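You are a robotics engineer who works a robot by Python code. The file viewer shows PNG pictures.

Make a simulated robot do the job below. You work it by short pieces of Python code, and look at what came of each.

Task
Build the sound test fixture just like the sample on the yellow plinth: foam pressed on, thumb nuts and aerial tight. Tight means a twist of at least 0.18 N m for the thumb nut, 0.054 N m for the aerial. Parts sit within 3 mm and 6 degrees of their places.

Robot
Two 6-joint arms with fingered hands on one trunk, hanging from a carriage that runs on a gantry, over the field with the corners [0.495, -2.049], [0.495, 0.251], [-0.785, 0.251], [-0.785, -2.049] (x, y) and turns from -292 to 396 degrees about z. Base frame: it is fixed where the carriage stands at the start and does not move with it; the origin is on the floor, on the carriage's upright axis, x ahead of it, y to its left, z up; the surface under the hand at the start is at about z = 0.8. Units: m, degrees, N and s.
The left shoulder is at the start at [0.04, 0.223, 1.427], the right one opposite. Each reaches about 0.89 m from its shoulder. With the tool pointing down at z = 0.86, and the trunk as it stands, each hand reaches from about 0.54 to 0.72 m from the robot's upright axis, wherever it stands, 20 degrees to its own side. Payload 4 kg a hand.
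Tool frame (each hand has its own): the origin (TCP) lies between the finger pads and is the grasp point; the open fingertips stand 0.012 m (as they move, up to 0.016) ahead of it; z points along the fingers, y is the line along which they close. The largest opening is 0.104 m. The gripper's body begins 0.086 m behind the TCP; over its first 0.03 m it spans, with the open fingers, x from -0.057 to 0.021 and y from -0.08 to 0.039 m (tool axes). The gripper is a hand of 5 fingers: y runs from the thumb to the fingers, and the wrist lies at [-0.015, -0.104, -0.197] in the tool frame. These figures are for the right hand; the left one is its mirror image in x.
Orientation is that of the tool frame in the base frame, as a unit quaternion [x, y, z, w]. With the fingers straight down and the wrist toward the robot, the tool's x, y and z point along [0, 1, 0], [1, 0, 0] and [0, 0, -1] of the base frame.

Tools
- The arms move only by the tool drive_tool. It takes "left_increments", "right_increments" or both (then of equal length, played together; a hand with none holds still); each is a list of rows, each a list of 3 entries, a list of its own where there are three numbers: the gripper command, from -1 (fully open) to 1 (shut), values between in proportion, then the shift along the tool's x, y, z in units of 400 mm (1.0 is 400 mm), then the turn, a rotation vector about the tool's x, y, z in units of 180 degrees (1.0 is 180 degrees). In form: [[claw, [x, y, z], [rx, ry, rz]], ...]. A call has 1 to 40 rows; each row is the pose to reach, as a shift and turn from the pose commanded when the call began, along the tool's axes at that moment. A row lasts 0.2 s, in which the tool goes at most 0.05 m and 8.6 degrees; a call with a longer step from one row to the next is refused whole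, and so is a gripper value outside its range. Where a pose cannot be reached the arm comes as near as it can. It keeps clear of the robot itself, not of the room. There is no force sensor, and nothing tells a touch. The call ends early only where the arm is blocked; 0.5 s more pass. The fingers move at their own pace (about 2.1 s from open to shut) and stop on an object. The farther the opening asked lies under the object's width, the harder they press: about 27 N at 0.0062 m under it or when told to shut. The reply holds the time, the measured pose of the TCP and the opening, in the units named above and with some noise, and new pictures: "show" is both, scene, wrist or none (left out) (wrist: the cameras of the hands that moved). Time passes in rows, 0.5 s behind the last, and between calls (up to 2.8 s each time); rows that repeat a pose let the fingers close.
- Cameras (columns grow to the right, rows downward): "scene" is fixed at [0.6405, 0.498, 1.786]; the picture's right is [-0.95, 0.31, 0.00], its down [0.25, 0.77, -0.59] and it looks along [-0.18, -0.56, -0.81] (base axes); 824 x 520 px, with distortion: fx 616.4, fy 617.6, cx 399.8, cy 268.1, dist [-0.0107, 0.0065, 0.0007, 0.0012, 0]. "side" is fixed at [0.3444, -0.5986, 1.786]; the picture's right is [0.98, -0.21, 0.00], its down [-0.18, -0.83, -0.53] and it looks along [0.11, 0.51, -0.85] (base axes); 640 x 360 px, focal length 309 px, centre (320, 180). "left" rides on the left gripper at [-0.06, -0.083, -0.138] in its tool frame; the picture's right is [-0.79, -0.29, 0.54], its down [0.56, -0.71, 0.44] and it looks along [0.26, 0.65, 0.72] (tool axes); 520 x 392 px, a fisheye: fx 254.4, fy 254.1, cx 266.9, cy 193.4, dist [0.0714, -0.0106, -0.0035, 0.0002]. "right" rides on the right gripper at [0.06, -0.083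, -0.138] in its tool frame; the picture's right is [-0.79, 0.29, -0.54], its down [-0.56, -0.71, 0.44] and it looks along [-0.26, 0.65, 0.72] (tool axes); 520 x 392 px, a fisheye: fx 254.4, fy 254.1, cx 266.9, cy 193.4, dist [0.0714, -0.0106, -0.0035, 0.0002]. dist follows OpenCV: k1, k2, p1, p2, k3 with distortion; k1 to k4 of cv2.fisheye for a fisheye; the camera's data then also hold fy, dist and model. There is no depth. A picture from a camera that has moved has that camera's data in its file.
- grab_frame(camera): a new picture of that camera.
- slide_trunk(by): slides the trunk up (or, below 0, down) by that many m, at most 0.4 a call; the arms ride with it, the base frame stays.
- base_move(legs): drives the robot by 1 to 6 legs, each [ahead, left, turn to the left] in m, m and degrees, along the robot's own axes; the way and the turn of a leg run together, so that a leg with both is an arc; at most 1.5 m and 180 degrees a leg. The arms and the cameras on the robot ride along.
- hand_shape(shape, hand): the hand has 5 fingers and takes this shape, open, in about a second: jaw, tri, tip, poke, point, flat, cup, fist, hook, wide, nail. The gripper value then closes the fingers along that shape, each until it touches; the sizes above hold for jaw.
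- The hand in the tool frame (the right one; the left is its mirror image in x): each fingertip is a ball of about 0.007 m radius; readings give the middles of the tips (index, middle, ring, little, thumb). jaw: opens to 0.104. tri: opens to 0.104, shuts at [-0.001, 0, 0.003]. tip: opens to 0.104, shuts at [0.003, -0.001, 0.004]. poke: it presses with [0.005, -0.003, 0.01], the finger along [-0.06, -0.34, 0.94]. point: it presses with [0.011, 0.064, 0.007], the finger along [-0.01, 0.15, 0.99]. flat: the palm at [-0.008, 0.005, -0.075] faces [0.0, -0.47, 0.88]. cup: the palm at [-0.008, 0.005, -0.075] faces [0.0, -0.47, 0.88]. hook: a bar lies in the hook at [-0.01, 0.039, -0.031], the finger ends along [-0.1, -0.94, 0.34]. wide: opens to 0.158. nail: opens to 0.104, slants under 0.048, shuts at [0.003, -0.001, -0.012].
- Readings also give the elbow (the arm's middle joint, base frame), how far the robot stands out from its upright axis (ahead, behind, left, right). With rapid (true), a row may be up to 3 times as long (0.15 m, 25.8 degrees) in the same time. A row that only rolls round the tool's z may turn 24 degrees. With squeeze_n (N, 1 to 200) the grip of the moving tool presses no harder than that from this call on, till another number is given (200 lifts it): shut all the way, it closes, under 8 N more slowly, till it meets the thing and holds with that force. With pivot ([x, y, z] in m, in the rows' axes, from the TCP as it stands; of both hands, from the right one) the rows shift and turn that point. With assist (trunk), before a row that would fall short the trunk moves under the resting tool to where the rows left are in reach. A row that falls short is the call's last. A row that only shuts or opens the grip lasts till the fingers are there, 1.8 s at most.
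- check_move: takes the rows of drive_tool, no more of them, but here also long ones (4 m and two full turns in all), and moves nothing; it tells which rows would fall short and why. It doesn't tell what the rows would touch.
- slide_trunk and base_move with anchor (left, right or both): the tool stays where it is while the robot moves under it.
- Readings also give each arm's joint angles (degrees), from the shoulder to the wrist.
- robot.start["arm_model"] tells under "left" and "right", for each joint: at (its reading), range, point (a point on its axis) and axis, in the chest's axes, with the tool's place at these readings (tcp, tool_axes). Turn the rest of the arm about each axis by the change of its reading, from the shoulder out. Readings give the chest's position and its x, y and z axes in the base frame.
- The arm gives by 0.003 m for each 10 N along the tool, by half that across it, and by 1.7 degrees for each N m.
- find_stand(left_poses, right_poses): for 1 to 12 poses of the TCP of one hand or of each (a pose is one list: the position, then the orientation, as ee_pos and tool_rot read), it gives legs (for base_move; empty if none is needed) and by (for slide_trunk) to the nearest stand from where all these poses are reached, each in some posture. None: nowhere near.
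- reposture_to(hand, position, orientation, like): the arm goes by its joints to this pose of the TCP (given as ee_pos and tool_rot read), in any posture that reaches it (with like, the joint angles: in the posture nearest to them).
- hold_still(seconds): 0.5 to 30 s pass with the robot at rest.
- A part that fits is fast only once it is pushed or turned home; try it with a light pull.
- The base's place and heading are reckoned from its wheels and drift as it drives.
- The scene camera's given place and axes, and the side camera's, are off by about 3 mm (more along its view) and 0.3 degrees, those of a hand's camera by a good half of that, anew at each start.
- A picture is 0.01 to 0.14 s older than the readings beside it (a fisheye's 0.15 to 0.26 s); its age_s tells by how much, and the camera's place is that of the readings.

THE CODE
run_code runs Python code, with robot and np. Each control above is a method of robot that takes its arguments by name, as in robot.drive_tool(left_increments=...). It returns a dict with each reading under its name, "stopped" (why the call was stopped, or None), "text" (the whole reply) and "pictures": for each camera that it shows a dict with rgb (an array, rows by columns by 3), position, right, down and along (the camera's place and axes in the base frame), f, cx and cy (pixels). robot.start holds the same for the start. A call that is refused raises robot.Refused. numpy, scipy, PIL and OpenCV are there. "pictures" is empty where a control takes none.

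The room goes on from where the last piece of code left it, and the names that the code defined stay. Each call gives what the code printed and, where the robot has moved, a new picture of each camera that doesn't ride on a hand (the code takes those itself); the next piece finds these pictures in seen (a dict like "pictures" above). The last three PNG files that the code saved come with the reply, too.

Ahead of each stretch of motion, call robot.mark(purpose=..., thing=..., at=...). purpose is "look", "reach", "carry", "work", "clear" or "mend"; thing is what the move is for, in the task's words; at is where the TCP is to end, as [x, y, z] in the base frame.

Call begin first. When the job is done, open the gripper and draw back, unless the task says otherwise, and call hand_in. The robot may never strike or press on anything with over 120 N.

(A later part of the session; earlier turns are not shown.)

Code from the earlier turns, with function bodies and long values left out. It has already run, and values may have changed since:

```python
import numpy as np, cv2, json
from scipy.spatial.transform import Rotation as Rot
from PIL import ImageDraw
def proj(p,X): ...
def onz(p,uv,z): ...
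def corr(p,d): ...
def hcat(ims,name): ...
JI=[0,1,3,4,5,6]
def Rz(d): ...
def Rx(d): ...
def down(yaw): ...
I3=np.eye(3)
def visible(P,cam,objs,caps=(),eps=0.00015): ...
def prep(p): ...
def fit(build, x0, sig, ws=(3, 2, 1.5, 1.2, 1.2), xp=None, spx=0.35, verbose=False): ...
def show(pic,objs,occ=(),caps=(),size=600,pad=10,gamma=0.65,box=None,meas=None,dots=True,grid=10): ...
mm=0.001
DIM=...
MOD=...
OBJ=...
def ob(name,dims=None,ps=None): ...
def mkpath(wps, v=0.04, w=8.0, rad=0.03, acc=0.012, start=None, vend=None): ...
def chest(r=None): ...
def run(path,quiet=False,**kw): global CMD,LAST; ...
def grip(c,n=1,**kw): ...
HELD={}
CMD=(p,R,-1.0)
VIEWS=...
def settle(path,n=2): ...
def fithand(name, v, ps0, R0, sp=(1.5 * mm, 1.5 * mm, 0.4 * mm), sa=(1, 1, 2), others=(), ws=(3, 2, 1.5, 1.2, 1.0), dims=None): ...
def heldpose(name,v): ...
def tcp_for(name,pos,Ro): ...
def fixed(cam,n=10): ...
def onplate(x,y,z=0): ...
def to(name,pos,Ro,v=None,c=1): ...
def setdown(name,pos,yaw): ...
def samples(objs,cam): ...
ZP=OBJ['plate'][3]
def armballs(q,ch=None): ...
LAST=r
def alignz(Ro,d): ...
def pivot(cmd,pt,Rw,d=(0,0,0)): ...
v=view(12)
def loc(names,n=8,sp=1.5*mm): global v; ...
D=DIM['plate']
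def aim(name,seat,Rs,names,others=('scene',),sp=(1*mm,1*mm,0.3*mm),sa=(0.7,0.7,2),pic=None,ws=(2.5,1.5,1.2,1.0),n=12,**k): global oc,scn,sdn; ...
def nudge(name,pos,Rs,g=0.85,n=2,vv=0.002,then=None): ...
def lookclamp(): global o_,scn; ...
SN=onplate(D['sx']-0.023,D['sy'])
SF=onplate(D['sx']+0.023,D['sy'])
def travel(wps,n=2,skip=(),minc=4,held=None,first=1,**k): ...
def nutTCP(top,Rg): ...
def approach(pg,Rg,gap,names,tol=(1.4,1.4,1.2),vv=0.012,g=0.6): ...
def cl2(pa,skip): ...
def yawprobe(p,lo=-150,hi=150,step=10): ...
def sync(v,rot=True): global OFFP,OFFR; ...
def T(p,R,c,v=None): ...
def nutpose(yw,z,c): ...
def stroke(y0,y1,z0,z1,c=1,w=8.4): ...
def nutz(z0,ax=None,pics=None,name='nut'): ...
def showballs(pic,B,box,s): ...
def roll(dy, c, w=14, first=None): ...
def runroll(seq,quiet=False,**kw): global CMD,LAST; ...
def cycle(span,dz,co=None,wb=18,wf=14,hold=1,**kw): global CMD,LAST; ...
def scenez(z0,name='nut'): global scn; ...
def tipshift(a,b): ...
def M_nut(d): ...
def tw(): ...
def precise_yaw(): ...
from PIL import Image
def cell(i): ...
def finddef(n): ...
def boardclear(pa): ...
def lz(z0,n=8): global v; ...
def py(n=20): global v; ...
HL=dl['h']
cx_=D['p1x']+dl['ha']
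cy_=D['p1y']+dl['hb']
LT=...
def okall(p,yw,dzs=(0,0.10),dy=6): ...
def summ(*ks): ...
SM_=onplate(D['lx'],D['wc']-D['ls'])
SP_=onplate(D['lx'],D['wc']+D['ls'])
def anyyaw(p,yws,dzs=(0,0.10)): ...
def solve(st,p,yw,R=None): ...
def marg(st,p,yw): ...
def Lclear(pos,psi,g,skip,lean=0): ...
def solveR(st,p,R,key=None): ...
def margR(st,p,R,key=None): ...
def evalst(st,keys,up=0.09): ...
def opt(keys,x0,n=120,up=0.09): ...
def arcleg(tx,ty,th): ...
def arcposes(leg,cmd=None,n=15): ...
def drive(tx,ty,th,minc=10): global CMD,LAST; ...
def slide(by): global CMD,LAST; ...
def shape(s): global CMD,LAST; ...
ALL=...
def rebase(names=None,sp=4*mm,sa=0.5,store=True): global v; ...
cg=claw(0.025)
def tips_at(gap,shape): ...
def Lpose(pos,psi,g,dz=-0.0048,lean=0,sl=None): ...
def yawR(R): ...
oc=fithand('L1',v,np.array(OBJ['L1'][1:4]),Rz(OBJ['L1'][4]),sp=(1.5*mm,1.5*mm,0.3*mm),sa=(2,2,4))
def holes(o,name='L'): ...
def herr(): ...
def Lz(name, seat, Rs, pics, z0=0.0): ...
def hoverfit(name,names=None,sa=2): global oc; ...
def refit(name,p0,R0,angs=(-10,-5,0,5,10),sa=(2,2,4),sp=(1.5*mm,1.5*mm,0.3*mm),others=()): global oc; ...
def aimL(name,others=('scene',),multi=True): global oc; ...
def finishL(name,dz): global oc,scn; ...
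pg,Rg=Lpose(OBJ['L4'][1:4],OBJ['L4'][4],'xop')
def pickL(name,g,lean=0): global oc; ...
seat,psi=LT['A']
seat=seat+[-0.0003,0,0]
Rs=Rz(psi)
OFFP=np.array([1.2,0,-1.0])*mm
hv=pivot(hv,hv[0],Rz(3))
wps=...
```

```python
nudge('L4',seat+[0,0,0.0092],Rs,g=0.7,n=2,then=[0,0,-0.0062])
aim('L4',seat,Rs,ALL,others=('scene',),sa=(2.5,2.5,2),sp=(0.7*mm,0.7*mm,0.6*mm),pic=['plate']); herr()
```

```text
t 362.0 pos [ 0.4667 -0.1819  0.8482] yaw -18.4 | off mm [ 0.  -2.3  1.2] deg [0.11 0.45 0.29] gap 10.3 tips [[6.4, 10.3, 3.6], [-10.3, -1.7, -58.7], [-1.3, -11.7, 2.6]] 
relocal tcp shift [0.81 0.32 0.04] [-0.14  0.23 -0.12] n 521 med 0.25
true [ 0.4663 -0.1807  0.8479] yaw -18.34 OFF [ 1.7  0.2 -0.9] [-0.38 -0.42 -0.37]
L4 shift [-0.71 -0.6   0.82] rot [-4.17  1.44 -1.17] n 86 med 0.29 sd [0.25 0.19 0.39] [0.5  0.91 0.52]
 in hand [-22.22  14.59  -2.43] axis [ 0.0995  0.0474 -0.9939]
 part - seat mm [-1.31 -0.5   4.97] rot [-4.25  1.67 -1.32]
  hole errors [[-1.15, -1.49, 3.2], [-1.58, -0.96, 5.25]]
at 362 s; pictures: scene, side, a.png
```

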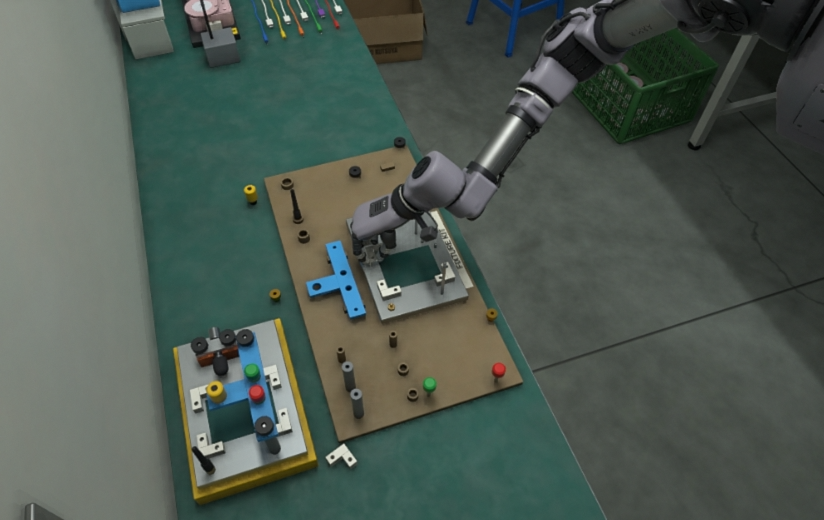

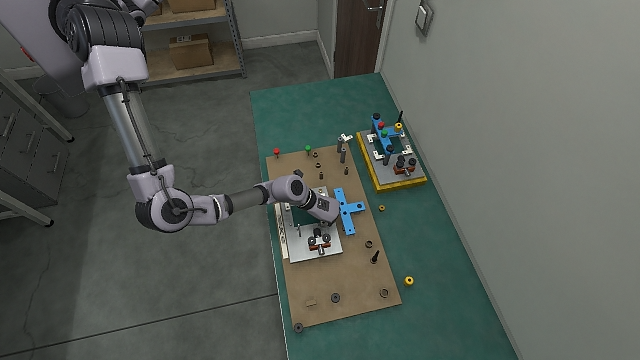

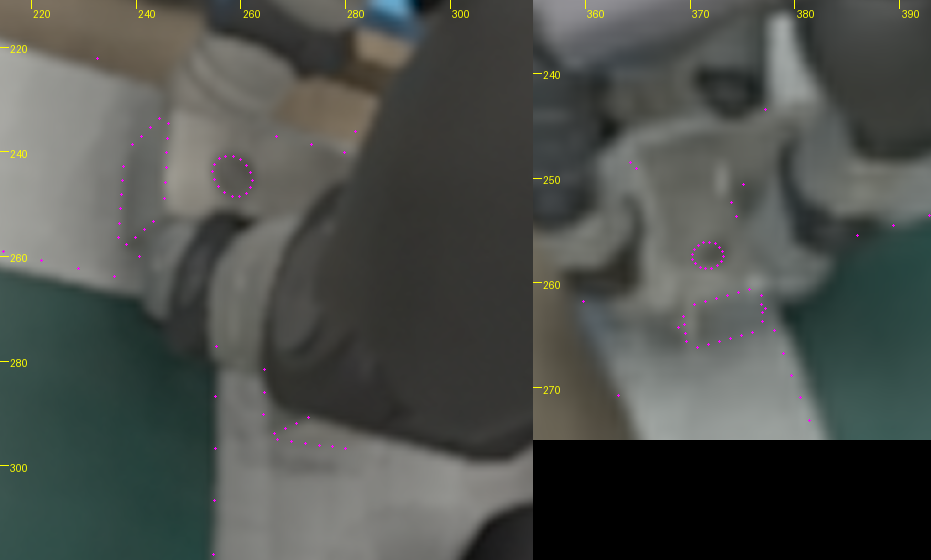

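```python
def enh(pic,box,s,lo=None,hi=None):
    x0,y0,x1,y1=box; a=pic['f32'][y0:y1,x0:x1].astype(np.float32); g=a.mean(2); lo=np.percentile(g,2) if lo is None else lo; hi=np.percentile(g,99) if hi is None else hi
    a=np.clip((a-lo)/(hi-lo),0,1)*255; a=cv2.resize(a,None,fx=s,fy=s,interpolation=cv2.INTER_CUBIC); return Image.fromarray(np.clip(a,0,255).astype(np.uint8))
def wire(im,pic,box,s,o,col=(255,0,255)):
    d=ImageDraw.Draw(im); P,_=samples([o],pic['position']); k=visible(P,pic['position'],[o],())
    for a,b in (proj(pic,P[k])-box[:2])*s: d.ellipse([a-1,b-1,a+1,b+1],fill=col)
    return im
loc(ALL,30); box=(228,220,308,312); scn=fixed('scene',50); sdn=fixed('side',50); b2=(358,240,388,272); b3=(312,212,336,232)
hcat([enh(v['c'],box,6),wire(enh(v['c'],box,6),v['c'],box,6,oc),enh(scn,b2,14)],'a.png')
```

```text
relocal tcp shift [0.81 0.32 0.05] [-0.14  0.22 -0.12] n 524 med 0.26
true [ 0.4663 -0.1807  0.8479] yaw -18.35 OFF [ 1.7  0.2 -0.9] [-0.38 -0.42 -0.37]
at 362 s; pictures: a.png
```

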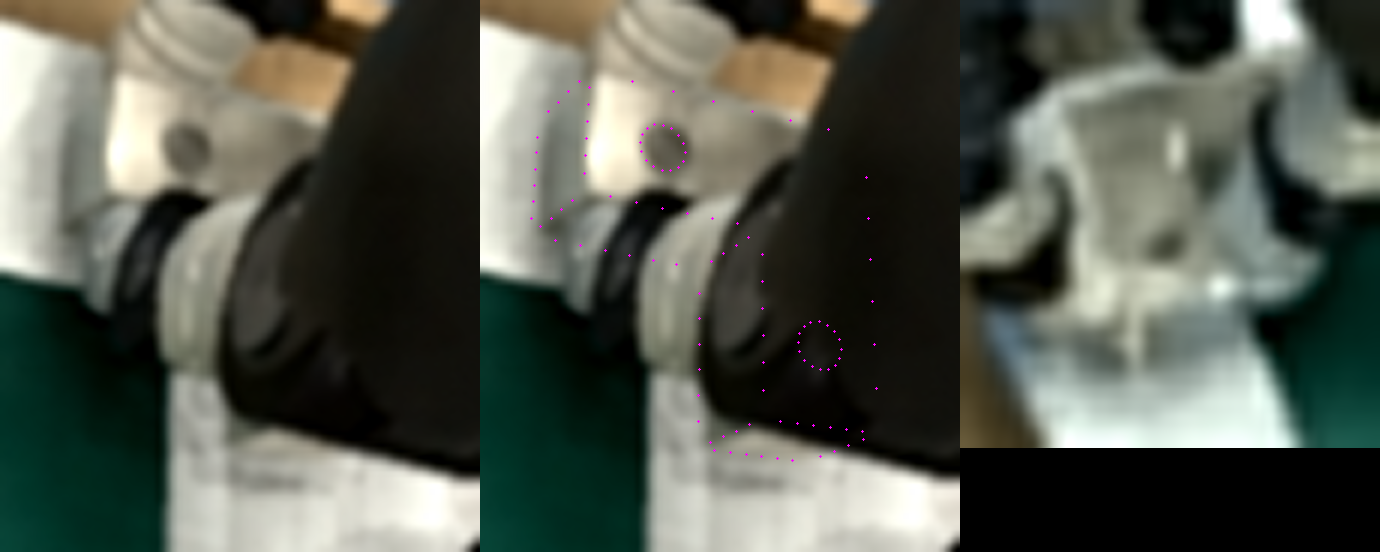

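```python
h1=holes(oc)[0]; w=pivot(CMD,h1+OFFP,Rz(1.2),(0.0008,0.0009,-0.0006))
run(settle(mkpath([w,(w[0]+[0,0,-0.0024],w[1],1)],v=0.0015,w=1,rad=0.0005),2))
aim('L4',seat,Rs,ALL,others=('scene',),sa=(2.5,2.5,2),sp=(0.7*mm,0.7*mm,1.0*mm),n=25); herr()
hcat([enh(v['c'],box,6),wire(enh(v['c'],box,6),v['c'],box,6,oc),enh(scn,b2,14)],'a.png')
```

```text
t 363.1 pos [ 0.4663 -0.1801  0.8463] yaw -17.4 | off mm [-1.2 -1.4  2.3] deg [-0.13  0.15  0.07] gap 10.2 tips [[6.4, 10.3, 3.6], [-10.3, -1.7, -58.7], [-1.3, -11.7, 2.6]] 
relocal tcp shift [ 0.7  -0.38  0.66] [-0.06  0.17 -0.12] n 513 med 0.24
true [ 0.4666 -0.1803  0.8456] yaw -17.48 OFF [ 2.2  0.7 -1.6] [-0.15 -0.12 -0.03]
L4 shift [-0.73  0.04  1.51] rot [-2.32  0.28 -0.65] n 82 med 0.24 sd [0.24 0.22 0.45] [0.53 1.   0.53]
 in hand [-22.37  13.96  -3.97] axis [ 0.1394  0.0408 -0.9894]
 part - seat mm [-1.41  0.06  4.3 ] rot [-6.8   1.62 -1.14]
  hole errors [[-1.35, -1.73, 1.38], [-1.7, -1.16, 4.29]]
at 363 s; pictures: scene, side, a.png
```

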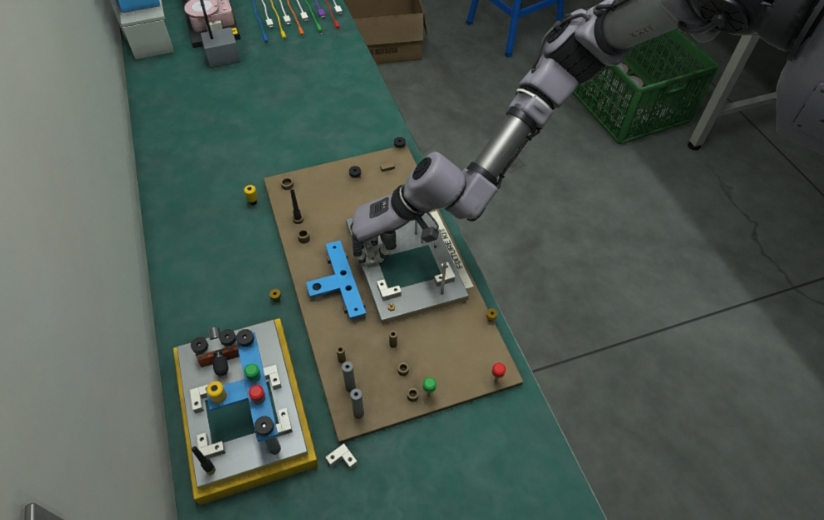

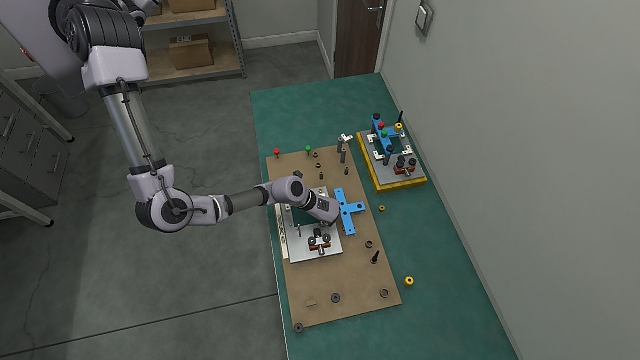

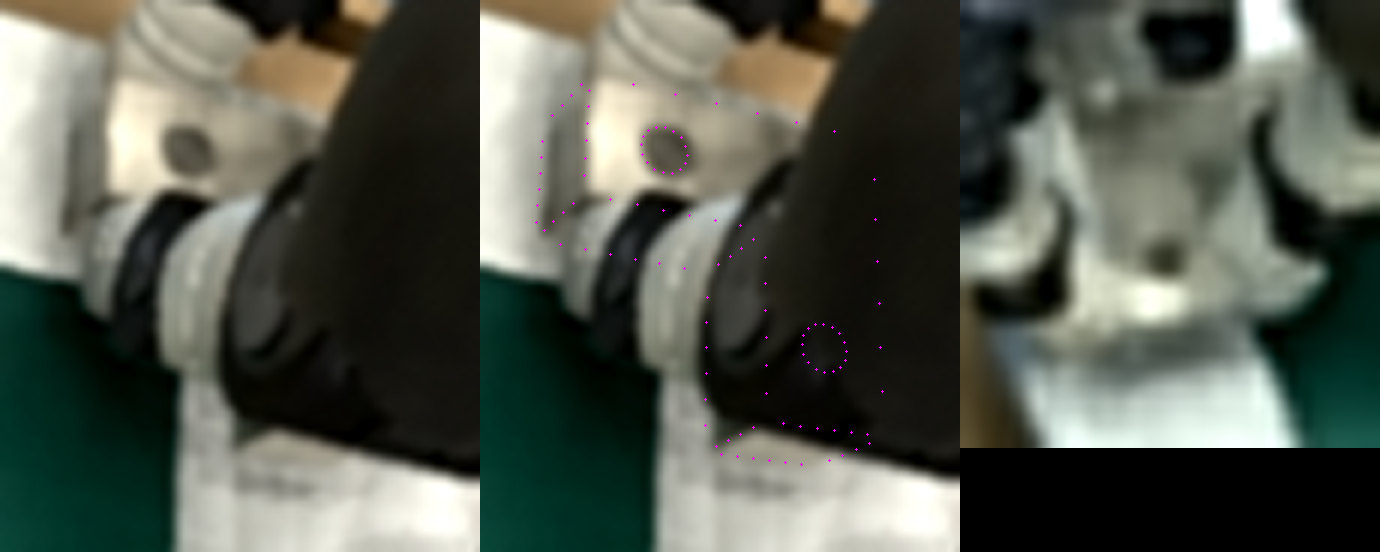

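```python
robot.mark(purpose='mend',thing='white corner',at=tcp_for('L4',seat,Rs)[0].tolist())
h2=holes(oc)[1]; w=pivot(CMD,h2+OFFP,Rx(5.5),(0.0003,0.0002,0.0016)); print(((w[0]-CMD[0])*1e3).round(1))
run(settle(mkpath([(CMD[0]+[0,0,0.0016],CMD[1],1),w],v=0.002,w=2.5,rad=0.0005),2))
aim('L4',seat,Rs,ALL,others=('scene',),sa=(2.5,2.5,2),sp=(0.7*mm,0.7*mm,1.0*mm),n=25); herr()
hcat([enh(v['c'],box,6),wire(enh(v['c'],box,6),v['c'],box,6,oc),enh(scn,b2,14)],'a.png')
```

```text
[ 0.3 -0.9  3.5]
t 364.5 pos [ 0.4665 -0.1813  0.8469] yaw -17.7 | off mm [-1.3 -1.7 -0.6] deg [-0.23  0.55 -0.04] gap 8.7 tips [[6.4, 10.3, 3.6], [-10.3, -1.7, -58.7], [-1.3, -11.7, 2.6]] 
relocal tcp shift [ 0.87  1.02 -0.6 ] [ 0.01  0.12 -0.16] n 538 med 0.26
true [ 0.4665 -0.1812  0.848 ] yaw -17.84 OFF [ 2.5  0.7 -0.6] [-0.12 -0.43  0.15]
L4 shift [-0.16  0.16 -0.03] rot [ 0.69 -1.35 -0.1 ] n 83 med 0.26 sd [0.27 0.16 0.44] [0.52 1.02 0.53]
 in hand [-22.27  13.76  -3.93] axis [ 0.1208  0.0222 -0.9924]
 part - seat mm [-1.69 -0.93  4.17] rot [-0.62  0.65 -1.35]
  hole errors [[-1.22, -0.92, 3.96], [-1.68, -0.45, 4.4]]
at 364 s; pictures: scene, side, a.png
```

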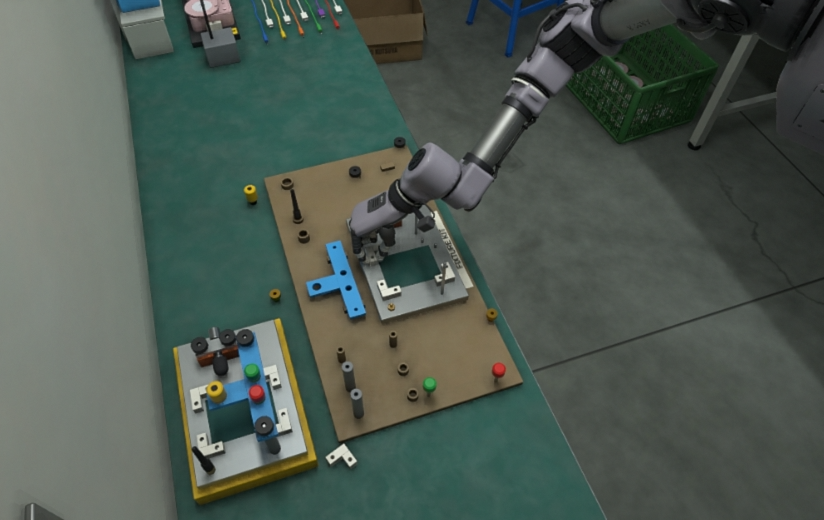

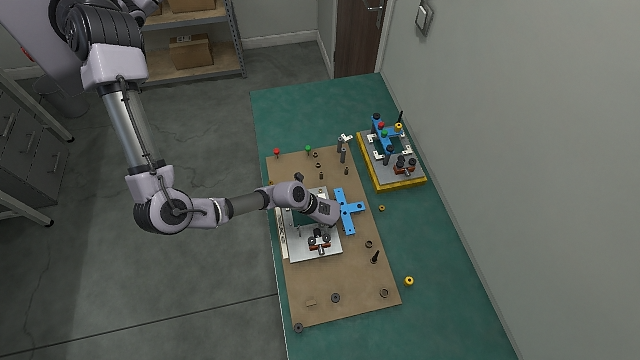

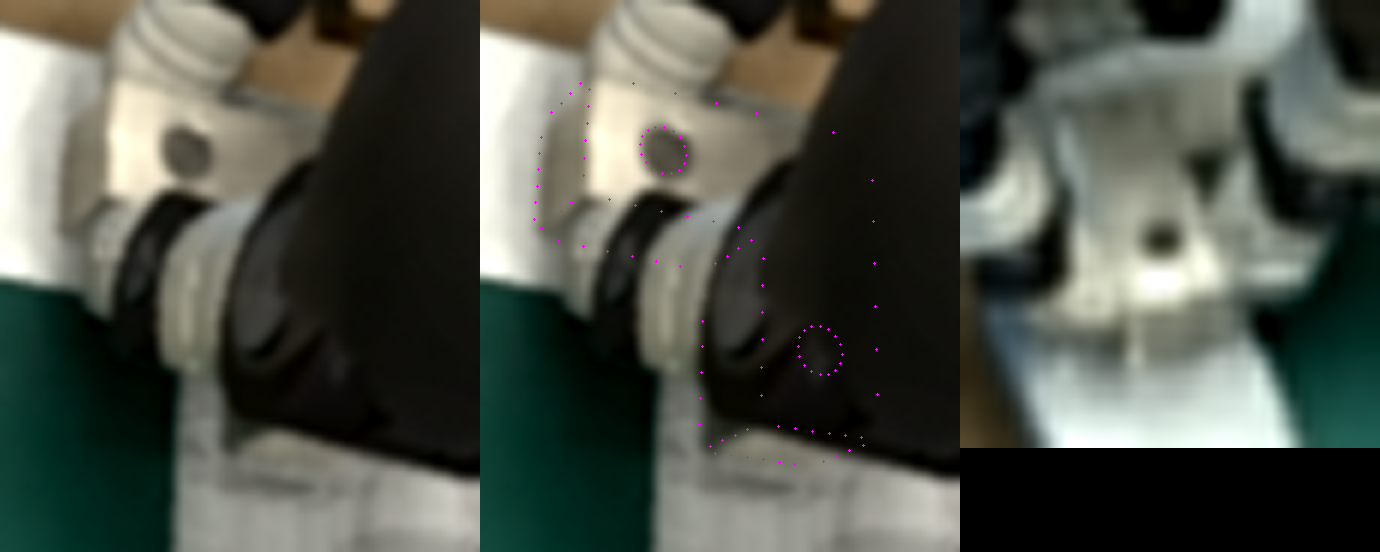

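```python
print('scene hole1',((onz(scn,(372.4-0.5,257.0-0.5),ZP+0.019)-holes((0,Rs,seat))[0])*1e3).round(1))
h1=holes(oc)[0]; w=pivot(CMD,h1+OFFP,Rz(2.4),(-0.0004,-0.0002,-0.0012))
run(settle(mkpath([w,(w[0]+[0,0,-0.0012],w[1],1)],v=0.0015,w=0.9,rad=0.0005),2))
aim('L4',seat,Rs,ALL,others=('scene',),sa=(2.5,2.5,2),sp=(0.7*mm,0.7*mm,1.0*mm),n=25); herr()
hcat([enh(v['c'],box,6),wire(enh(v['c'],box,6),v['c'],box,6,oc),enh(scn,b2,14)],'a.png')
```

```text
scene hole1 [-1.5 -1.5 19. ]
t 365.7 pos [ 0.4672 -0.1822  0.846 ] yaw -15.4 | off mm [-0.2 -2.4  0.9] deg [ 0.14  0.05 -0.06] gap 8.6 tips [[6.4, 10.3, 3.6], [-10.3, -1.7, -58.7], [-0.4, -12.1, 3.6]] 
relocal tcp shift [ 1.21  1.36 -0.2 ] [-0.13  0.16 -0.08] n 551 med 0.28
true [ 0.4666 -0.1812  0.8457] yaw -15.29 OFF [ 2.2  0.5 -0.7] [-0.32 -0.02 -0.01]
L4 shift [-0.58  0.32  1.47] rot [-2.29 -0.4  -1.42] n 81 med 0.19 sd [0.31 0.16 0.42] [0.51 1.15 0.65]
 in hand [-21.95  13.15  -5.39] axis [ 0.1574  0.0055 -0.9875]
 part - seat mm [-1.1  -0.32  3.35] rot [-2.71 -0.15 -0.21]
  hole errors [[-0.96, -1.02, 2.06], [-1.03, -0.93, 2.95]]
at 366 s; pictures: scene, side, a.png
```

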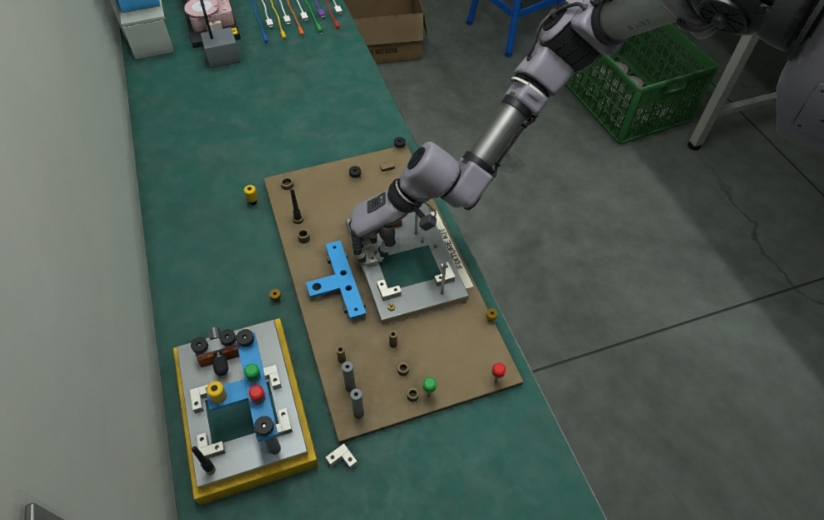

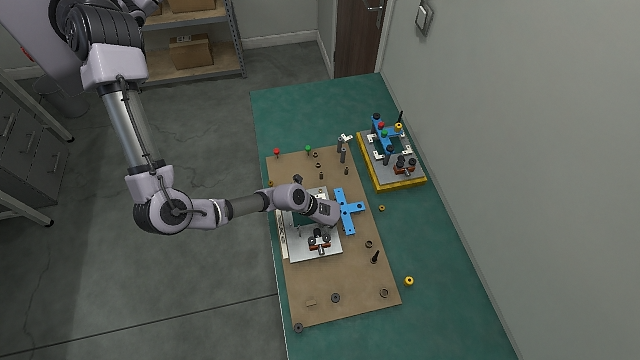

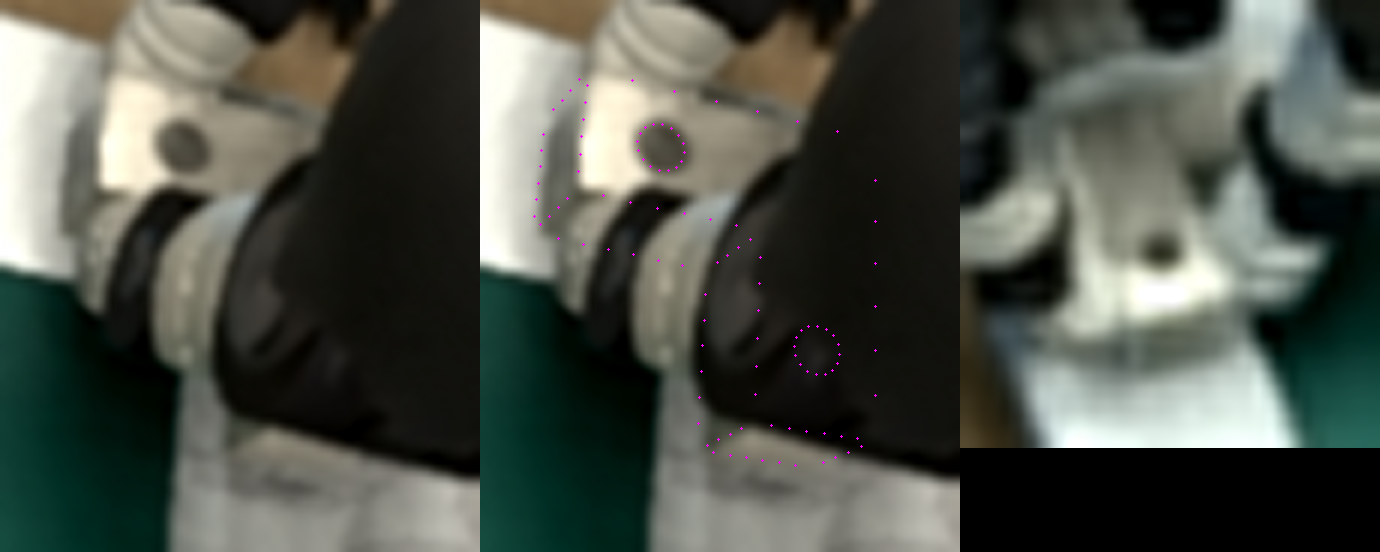

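```python
robot.mark(purpose='carry',thing='white corner',at=tcp_for('L4',seat,Rs)[0].tolist())
w=pivot(CMD,holes(oc)[0]+OFFP,Rx(1.5),(-0.0005,0,-0.0024))
run(settle(mkpath([w],v=0.0015,w=1),1))
robot.mark(purpose='clear',thing='white corner',at=(CMD[0]+[0,0,0.05]).tolist())
run([(CMD[0]+[0,0,0.0008],CMD[1],cg)]*2,quiet=True); setdown('L4',seat+[-0.0008,-0.0006,0],psi)
loc([k for k in ALL if k!='L4'],25); scn=fixed('scene',40)
oc=fithand('L4',v,np.array(OBJ['L4'][1:4])+[0,0,0.0005],Rs,sp=(0.7*mm,0.7*mm,2*mm),sa=(2.5,2.5,1),others=(scn,)); herr()
hcat([enh(v['c'],box,6),wire(enh(v['c'],box,6),v['c'],box,6,oc),enh(scn,b2,14)],'a.png')
```

```text
t 366.5 pos [ 0.4662 -0.1819  0.8432] yaw -15.4 | off mm [-0.7 -1.7  0.6] deg [-0.03  0.2  -0.04] gap 8.0 tips [[6.4, 10.3, 3.6], [-10.3, -1.7, -58.7], [-0.4, -12.1, 3.6]] 
relocal tcp shift [ 2.5   0.15 -1.4 ] [-0.23  0.21 -0.15] n 554 med 0.27
true [ 0.4667 -0.1812  0.8439] yaw -15.30 OFF [ 1.6  0.2 -0.5] [-0.21 -0.12 -0.03]
L4 shift [-1.14 -0.4  -0.36] rot [-0.77  0.97 -1.62] n 107 med 0.15 sd [0.19 0.12 0.39] [0.59 0.85 0.39]
  hole errors [[-1.43, -1.0, -0.11], [-1.98, -0.43, 0.5]]
at 368 s; pictures: scene, side, a.png
```

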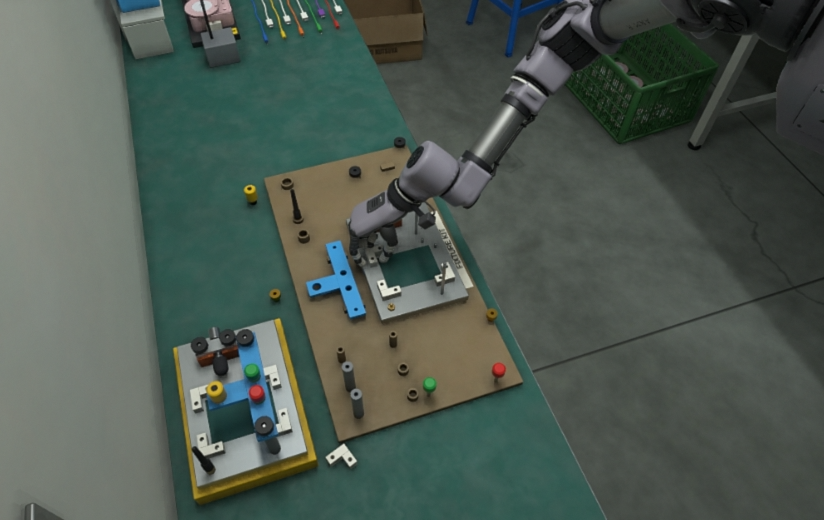

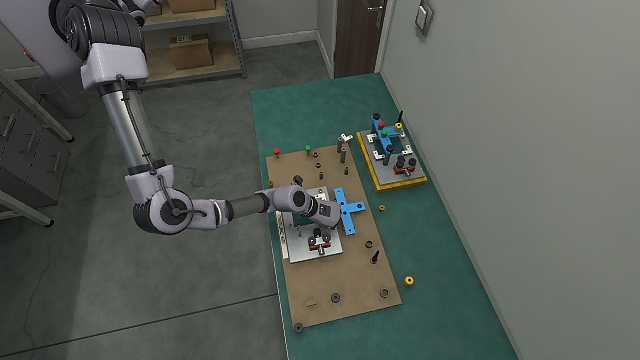

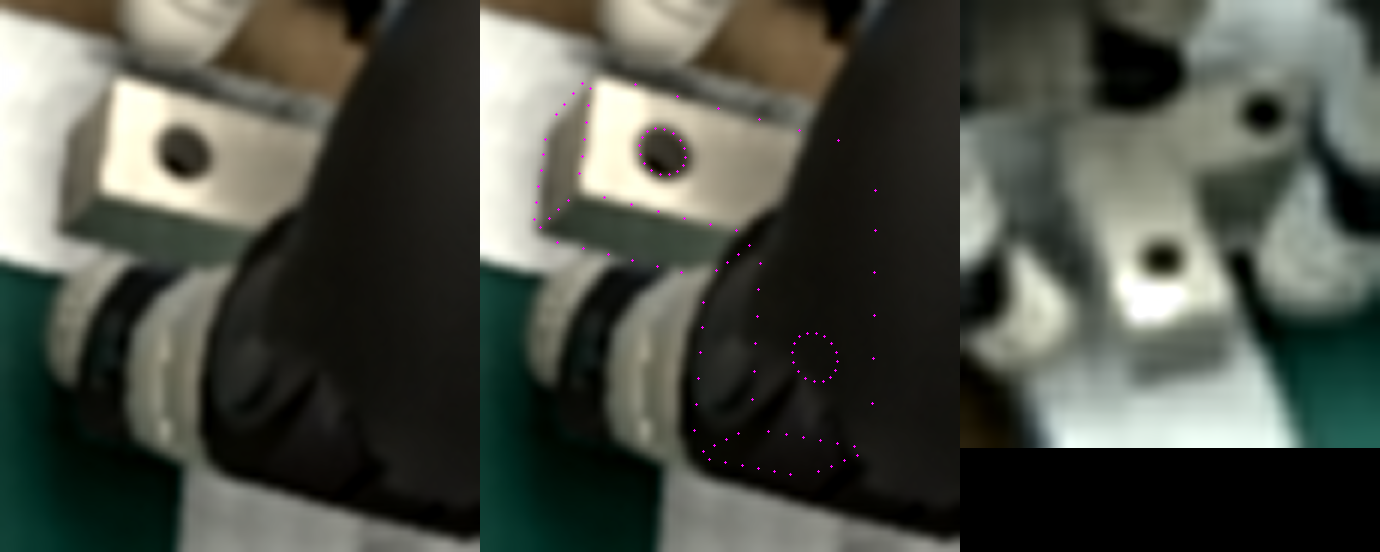

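```python
OBJ['L4']=['L',oc[2][0],oc[2][1],ZP+HL,yawR(oc[1])]
print(finddef('BA')); print(finddef('fixed')); print(finddef('relocal')); print(finddef('fithand'))
```

```text
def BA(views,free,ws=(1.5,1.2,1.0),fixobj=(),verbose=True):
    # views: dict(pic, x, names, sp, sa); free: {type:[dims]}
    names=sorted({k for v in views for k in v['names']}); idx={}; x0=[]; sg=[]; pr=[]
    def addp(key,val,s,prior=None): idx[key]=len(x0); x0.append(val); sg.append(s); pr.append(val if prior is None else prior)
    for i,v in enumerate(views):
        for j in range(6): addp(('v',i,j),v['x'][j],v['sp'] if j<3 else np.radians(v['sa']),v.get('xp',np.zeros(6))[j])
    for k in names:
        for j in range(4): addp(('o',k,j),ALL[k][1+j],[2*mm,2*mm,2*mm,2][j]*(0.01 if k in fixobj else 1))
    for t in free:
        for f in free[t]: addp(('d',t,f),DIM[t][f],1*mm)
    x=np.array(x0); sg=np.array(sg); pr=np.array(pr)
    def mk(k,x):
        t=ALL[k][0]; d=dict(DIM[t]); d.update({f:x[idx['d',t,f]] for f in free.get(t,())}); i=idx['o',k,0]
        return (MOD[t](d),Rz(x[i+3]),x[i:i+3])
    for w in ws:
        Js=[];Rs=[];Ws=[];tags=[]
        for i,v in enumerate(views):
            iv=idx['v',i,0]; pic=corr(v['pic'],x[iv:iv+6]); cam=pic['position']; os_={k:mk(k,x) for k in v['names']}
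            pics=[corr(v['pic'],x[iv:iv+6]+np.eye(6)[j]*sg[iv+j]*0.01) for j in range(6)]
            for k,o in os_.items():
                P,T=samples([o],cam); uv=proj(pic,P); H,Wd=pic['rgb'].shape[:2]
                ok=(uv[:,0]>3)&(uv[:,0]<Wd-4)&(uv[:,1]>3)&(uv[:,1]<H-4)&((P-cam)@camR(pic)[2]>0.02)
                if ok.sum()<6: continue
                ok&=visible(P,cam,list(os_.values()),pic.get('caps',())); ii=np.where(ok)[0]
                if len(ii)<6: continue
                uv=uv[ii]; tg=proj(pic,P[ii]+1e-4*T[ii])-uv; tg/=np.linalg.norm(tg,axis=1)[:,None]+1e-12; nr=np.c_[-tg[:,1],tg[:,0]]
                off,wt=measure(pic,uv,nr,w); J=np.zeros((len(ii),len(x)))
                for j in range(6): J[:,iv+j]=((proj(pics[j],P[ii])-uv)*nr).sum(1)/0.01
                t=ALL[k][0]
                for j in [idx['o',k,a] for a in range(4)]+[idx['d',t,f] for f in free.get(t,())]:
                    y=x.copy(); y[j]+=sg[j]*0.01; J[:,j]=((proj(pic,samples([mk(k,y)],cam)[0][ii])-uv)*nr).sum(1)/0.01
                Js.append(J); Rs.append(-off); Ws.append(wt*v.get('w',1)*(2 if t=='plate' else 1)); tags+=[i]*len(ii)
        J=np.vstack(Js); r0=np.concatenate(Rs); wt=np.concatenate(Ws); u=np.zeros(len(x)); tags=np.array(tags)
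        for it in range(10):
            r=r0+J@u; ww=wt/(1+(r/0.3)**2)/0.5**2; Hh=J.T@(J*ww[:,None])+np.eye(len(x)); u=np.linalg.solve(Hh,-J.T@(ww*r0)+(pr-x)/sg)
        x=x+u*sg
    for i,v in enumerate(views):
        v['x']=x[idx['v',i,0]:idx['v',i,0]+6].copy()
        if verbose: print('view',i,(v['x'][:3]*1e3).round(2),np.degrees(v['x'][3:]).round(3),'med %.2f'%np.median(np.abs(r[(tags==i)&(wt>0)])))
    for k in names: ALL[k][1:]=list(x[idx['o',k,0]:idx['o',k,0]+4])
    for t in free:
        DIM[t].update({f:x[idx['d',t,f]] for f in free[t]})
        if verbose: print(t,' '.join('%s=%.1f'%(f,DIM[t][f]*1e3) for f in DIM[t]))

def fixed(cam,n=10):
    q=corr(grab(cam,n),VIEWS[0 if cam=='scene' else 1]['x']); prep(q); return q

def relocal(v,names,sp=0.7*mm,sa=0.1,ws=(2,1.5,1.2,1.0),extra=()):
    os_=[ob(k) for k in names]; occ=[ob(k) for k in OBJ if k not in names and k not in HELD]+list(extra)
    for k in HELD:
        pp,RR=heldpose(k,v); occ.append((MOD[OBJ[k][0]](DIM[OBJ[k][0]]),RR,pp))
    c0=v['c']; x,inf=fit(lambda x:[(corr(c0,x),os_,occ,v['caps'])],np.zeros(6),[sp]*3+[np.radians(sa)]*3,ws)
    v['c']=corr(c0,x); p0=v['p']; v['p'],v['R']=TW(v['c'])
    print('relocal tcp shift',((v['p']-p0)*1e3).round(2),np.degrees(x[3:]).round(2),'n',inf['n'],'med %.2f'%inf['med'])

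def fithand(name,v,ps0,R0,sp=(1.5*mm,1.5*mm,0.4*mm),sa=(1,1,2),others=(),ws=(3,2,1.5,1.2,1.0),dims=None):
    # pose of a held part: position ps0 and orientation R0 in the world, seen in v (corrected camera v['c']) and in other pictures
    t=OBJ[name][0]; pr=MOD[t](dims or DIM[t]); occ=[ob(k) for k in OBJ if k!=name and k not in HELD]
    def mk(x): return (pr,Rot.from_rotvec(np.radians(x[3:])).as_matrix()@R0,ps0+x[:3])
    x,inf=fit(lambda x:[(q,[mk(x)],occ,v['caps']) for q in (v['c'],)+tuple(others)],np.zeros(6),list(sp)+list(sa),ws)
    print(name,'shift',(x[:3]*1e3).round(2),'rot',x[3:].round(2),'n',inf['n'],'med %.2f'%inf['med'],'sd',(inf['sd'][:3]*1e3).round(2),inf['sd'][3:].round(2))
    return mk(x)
at 368 s; pictures: none, as the robot has not moved
```

```python
def fitobj(name,pics,caps,occn=None,ws=(2,1.5,1.2,1),ps=None,sa=1):
    o=ps or OBJ[name][1:]; pr=ob(name)[0]; occ=[ob(k) for k in (occn if occn is not None else OBJ) if k!=name and k not in HELD]
    x,inf=fit(lambda x:[(q,[(pr,Rz(o[3]+x[2]),np.array([o[0]+x[0],o[1]+x[1],o[2]]))],occ,caps) for q in pics],np.zeros(3),[2*mm,2*mm,sa],ws)
    return x,inf
s0=corr(VIEWS[0]['pic'],VIEWS[0]['x']); d0=corr(VIEWS[1]['pic'],VIEWS[1]['x']); prep(s0); prep(d0)
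scn=fixed('scene',40); sdn=fixed('side',40)
capsA=np.vstack([v['caps'],armballs(np.array(LAST['right_joint angles'])[JI],chest())])
for name in('plate','bridge','sp1','sp2','tube1','tube2','green','red','bush1','bush2','yel','aer','nut3','nut4','L3'):
    out=[]
    for a,b in((s0,scn),(d0,sdn)):
        xa,ia=fitobj(name,[a],capsA); xb,ib=fitobj(name,[b],capsA); out.append('%s n%d'%(((xb-xa)*[1e3,1e3,1]).round(2),ib['n']))
    print(name,*out)
```

```text
plate [-1.83  0.2  -0.74] n183 [-0.96  0.71 -0.22] n133
bridge [ 0.   -0.28 -0.02] n211 [-0.03 -0.21  0.  ] n183
sp1 [ 0.01 -0.26  0.  ] n67 [ 0.16 -0.36 -0.  ] n69
sp2 [-0.   -0.19  0.  ] n70 [-0.17 -0.16  0.  ] n64
tube1 [-0.02 -0.19  0.  ] n41 [ 0.25 -0.5  -0.  ] n54
tube2 [ 0.03 -0.12  0.  ] n50 [-0.43 -0.62  0.  ] n53
green [-0.02 -0.28 -0.  ] n64 [ 0.17 -0.01 -0.  ] n67
red [ 0.09 -0.13  0.  ] n65 [-0.4  -0.51 -0.  ] n69
bush1 [-0.07 -0.26 -0.  ] n79 [ 0.25 -0.38  0.  ] n23
bush2 [0.01 0.02 0.  ] n78 [ 0.09 -0.03  0.  ] n80
yel [ 0.08 -0.03 -0.  ] n78 [-0.2  -0.01 -0.  ] n62
aer [-0.03 -0.26  0.  ] n35 [ 0.1  -0.13  0.  ] n35
nut3 [-0.11 -0.43 -0.  ] n68 [-0.08 -0.02  0.  ] n69
nut4 [ 0.05 -0.1  -0.  ] n69 [-0.5  -0.51  0.  ] n69
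L3 [ 0.03 -0.06  0.07] n109 [-0.    0.01 -0.01] n82
at 368 s; pictures: none, as the robot has not moved
```

```python
for k in('bridge','sp1','sp2','tube1','tube2','green','red','bush1','aer','nut3','nut4','ringm','ringa','ringy','ringb1','ringb2'): OBJ[k][2]-=0.00022
ONP={}   # parts on the plate, in its frame
def toplate(k):
    o=OBJ['plate']; ONP[k]=(Rz(-o[4])@(np.array(OBJ[k][1:4])-o[1:4]),OBJ[k][4]-o[4])
for k in('cradle','clamp','micl','nut1','nut2'): toplate(k)
LP={k:(np.array([sx*cx_,D['wc']+sy*cy_,HL]),ps) for k,(sx,sy,ps) in dict(A=(1,-1,90),B=(-1,-1,0),C=(-1,1,-90),D=(1,1,180)).items()}
ONP['L1']=LP['C']; ONP['L2']=LP['D']; ONP['L4']=LP['A']
print([k for k in OBJ])
def setplate(ps):
    global SM_,SP_,SN,SF,LT
    OBJ['plate'][1:]=list(ps)
    for k,(p,y) in ONP.items(): OBJ[k][1:]=[*onplate(*p),y+ps[3]]
    SM_=onplate(D['lx'],D['wc']-D['ls']); SP_=onplate(D['lx'],D['wc']+D['ls']); LT={k:(onplate(*p),y+ps[3]) for k,(p,y) in LP.items()}
def replate(fx=(),hand=True,sp=2*mm,sa=1,ws=(3,2,1.5,1.2,1)):
    o=np.array(OBJ['plate'][1:],float); on=[k for k in ONP if k not in HELD and k in('L1','L2','L3','L4','cradle','nut1','nut2','bridge','sp1','sp2')]
    off=[k for k in ALL if k!='plate' and k not in ONP and k not in HELD]; fixedo=[ob(k) for k in off]; prs={k:ob(k)[0] for k in on+['plate']}
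    occ=[ob(k) for k in ONP if k not in on and k not in HELD]+[(MOD[OBJ[k][0]](DIM[OBJ[k][0]]),heldpose(k,v)[1],heldpose(k,v)[0]) for k in HELD]; c0=v['c']
    caps=np.vstack([v['caps'],armballs(np.array(LAST['right_joint angles'])[JI],chest())])
    def bld(x):
        p=o[:3]+[x[0],x[1],0]; R=Rz(o[3]+x[2]); os_=[(prs['plate'],R,p)]+[(prs[k],R@Rz(ONP[k][1]),p+R@ONP[k][0]) for k in on]
        return ([(corr(c0,x[3:]),os_+fixedo,occ,v['caps'])] if hand else [])+[(q,os_,occ+fixedo,caps) for q in fx]
    x,inf=fit(bld,np.zeros(9),[sp,sp,sa]+[1.5*mm]*3+[0.003]*3,ws)
    print('plate moved',(x[:2]*1e3).round(2),'yaw %.2f'%x[2],'sd',(inf['sd'][:2]*1e3).round(2),inf['sd'][2].round(3),'n',inf['n'],'med %.2f'%inf['med']); return np.r_[o[:3]+[x[0],x[1],0],o[3]+x[2]]
P0=list(OBJ['plate'][1:]); setplate([P0[0]-0.0014,P0[1]+0.0001,P0[2],P0[3]-0.55])
a=replate(()); b=replate((scn,),hand=False); c=replate((sdn,),hand=False); d=replate((scn,sdn)); setplate(d); print(P0,d)
loc(ALL,20)
show(v['c'],[ob(k) for k in ALL],caps=v['caps'],size=1100,box=(0,60,400,392),grid=50).save('a.png')
```

```text
['plate', 'cradle', 'clamp', 'bridge', 'L1', 'L2', 'L3', 'L4', 'sp1', 'sp2', 'nut1', 'nut2', 'nut3', 'nut4', 'bush1', 'bush2', 'yel', 'green', 'red', 'aer', 'ringm', 'ringa', 'ringy', 'ringb1', 'ringb2', 'tube1', 'tube2', 'micl']
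plate moved [-0.55  0.35] yaw -0.40 sd [0.07 0.1 ] 0.032 n 692 med 0.25
plate moved [-0.39 -0.05] yaw -0.16 sd [0.06 0.07] 0.045 n 442 med 0.15
plate moved [-0.5   0.18] yaw -0.09 sd [0.12 0.13] 0.082 n 347 med 0.22
plate moved [-0.46  0.01] yaw -0.25 sd [0.04 0.05] 0.02 n 1478 med 0.21
[np.float64(0.40372544229764945), np.float64(-0.17837449398506777), np.float64(0.830691734681855), np.float64(0.08135926949278621)] [ 0.4019 -0.1783  0.8307 -0.7185]
relocal tcp shift [ 2.83  0.12 -1.7 ] [-0.24  0.19 -0.14] n 672 med 0.26
true [ 0.467  -0.1813  0.8436] yaw -15.30 OFF [ 1.2  0.2 -0.2] [-0.19 -0.11 -0.03]
at 368 s; pictures: a.png
```

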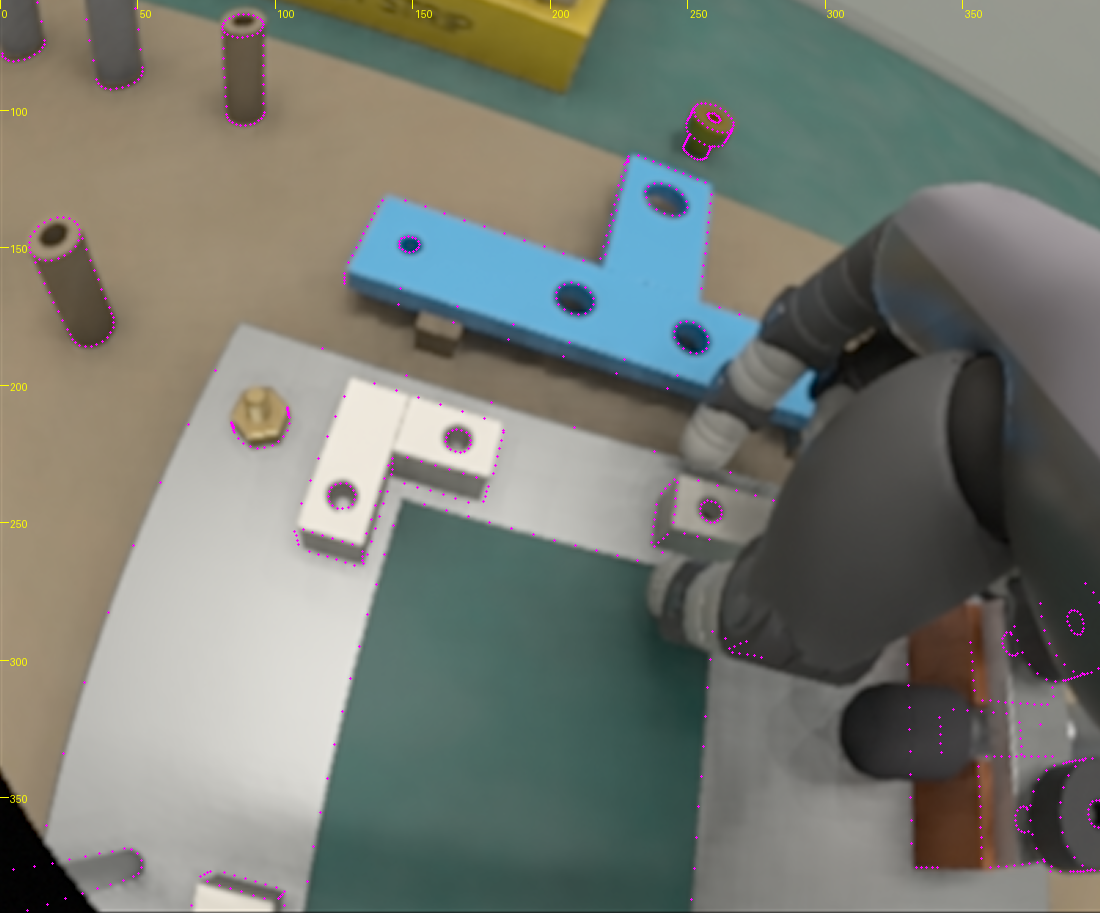

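```python
SL=-15
pg,Rg=Lpose(OBJ['L3'][1:4],OBJ['L3'][4],'yi',lean=25); OFFP=np.array([0.8,0,-1.8])*mm; OFFR=I3; print(pg,Lclear(OBJ['L3'][1:4],OBJ['L3'][4],'yi',('L3',),25),Lclear(*LT['B'],'yi',(),25))
Rm=Rot.from_rotvec(0.6*Rot.from_matrix(Rg@CMD[1].T).as_rotvec()).as_matrix()@CMD[1]
wps=[(CMD[0]+[0,0,0.04],CMD[1],cg),(np.array([0.49,-0.08,0.915]),CMD[1],cg),(np.array([0.545,0.125,0.925]),Rm,cg),T(pg+[-0.004,0.004,0.065],Rg,cg),T(pg+[0,0,0.016],Rg,cg,0.012)]
robot.mark(purpose='reach',thing='white corner',at=pg.tolist())
travel(wps,rad=0.04,skip=('L3',),first=3,minc=10)
hoverfit('L3').save('a.png'); print((v['p']-pg)*1e3)
```

```text
[0.6109 0.1665 0.8175] ('other', np.float64(21.8)) ('plate', np.float64(9.5))
rows 20 every row is in reach hand {'stat': 16.3, 'sp2': 22.5, 'sp1': 31.7} held None arm 40 step 13.0 q [27.0, -1.0, 34.0, -61.0, -43.0, 58.0]
t 372.3 pos [0.6097 0.1657 0.8326] yaw 5.3 | off mm [-0.5 -1.1  1.3] deg [ 0.13  0.2  -0.05] gap 23.8 tips [[6.6, 18.8, 5.2], [-10.7, -4.2, -48.1], [-0.4, -20.6, 2.8]] 
relocal tcp shift [ 0.91 -1.99 -0.28] [0.05 0.   0.1 ] n 270 med 0.29
true [0.6091 0.1651 0.8332] yaw 5.28 OFF [ 2.6  1.4 -1.5] [-0.12 -0.25  0.05]
L3 shift [ 0.06 -0.51 -0.03] rot [-0.    0.    0.49] n 70 med 0.12 sd [0.22 0.18 0.18] [0.01 0.01 0.3 ]
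[-1.8419 -1.396  15.6776]
at 372 s; pictures: scene, side, a.png
```

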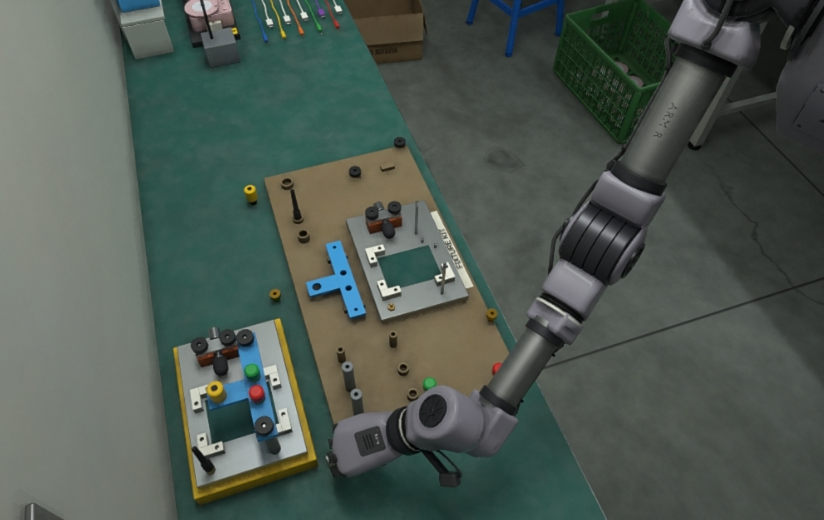

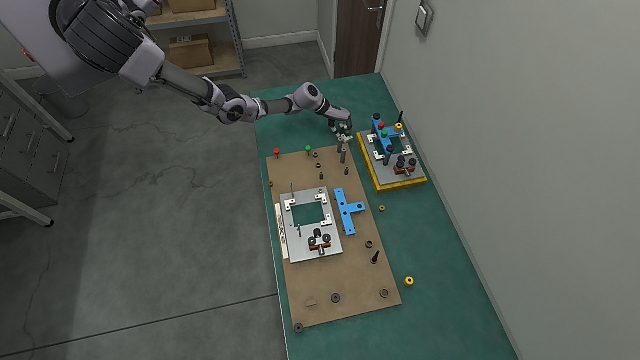

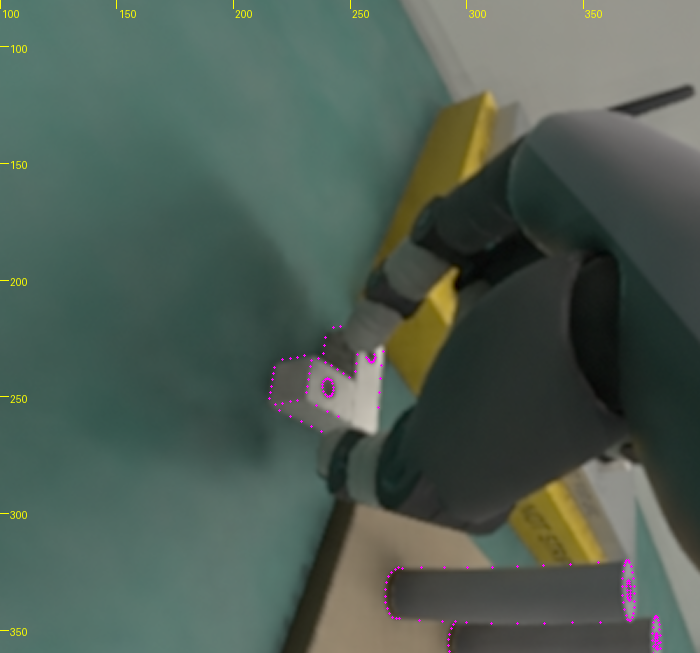

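```python
OFFP=np.array([2.0,0.9,-1.6])*mm; OFFR=I3
pg,Rg=Lpose(OBJ['L3'][1:4],OBJ['L3'][4],'yi',lean=25,dz=-0.0048)
approach(pg,Rg,0.025,ALL,vv=0.006,tol=(1.6,1.6,1.5))
grip(1,n=3,squeeze_n=12); loc([k for k in ALL if k!='L3'],12)
refit('L3',np.array(OBJ['L3'][1:4]),Rz(OBJ['L3'][4]),angs=(-4,0,4,8),sa=(2,2,3))
print('world tilt',np.degrees(Rot.from_matrix(oc[1]@Rz(-yawR(oc[1]))).as_rotvec()).round(1))
show(v['c'],[oc],caps=v['caps'],size=600,pad=15,gamma=0.8).save('a.png')
```

```text
clear {'stat': 2.1, 'L3': 3.8, 'sp2': 34.5}
relocal tcp shift [ 0.7  -0.65 -0.97] [0.06 0.28 0.07] n 298 med 0.25
true [0.6105 0.1665 0.8184] yaw 5.79 OFF [ 2.3  0.4 -2.6] [-0.25 -0.27  0.02]
error [-0.3  0.5  1. ]
t 375.4 pos [0.61   0.1662 0.8161] yaw 5.8 | off mm [-1.2 -1.   0.6] deg [ 0.26  0.15 -0.02] gap 8.0 tips [[6.8, 7.8, 4.1], [-10.0, -4.6, -54.7], [-1.3, -13.8, 2.3]] 
relocal tcp shift [-0.03  0.55  0.12] [-0.05  0.29 -0.07] n 234 med 0.28
true [0.6095 0.1678 0.8195] yaw 5.80 OFF [ 3.2 -1.  -3.6] [-0.39 -0.16 -0.  ]
best start 4 score 28.2 turned 8.1
 in hand [-27.63   2.55  14.73] axis [-0.4028  0.0968 -0.9102]
world tilt [ 0.1 -0.6 -0. ]
at 375 s; pictures: scene, side, a.png
```

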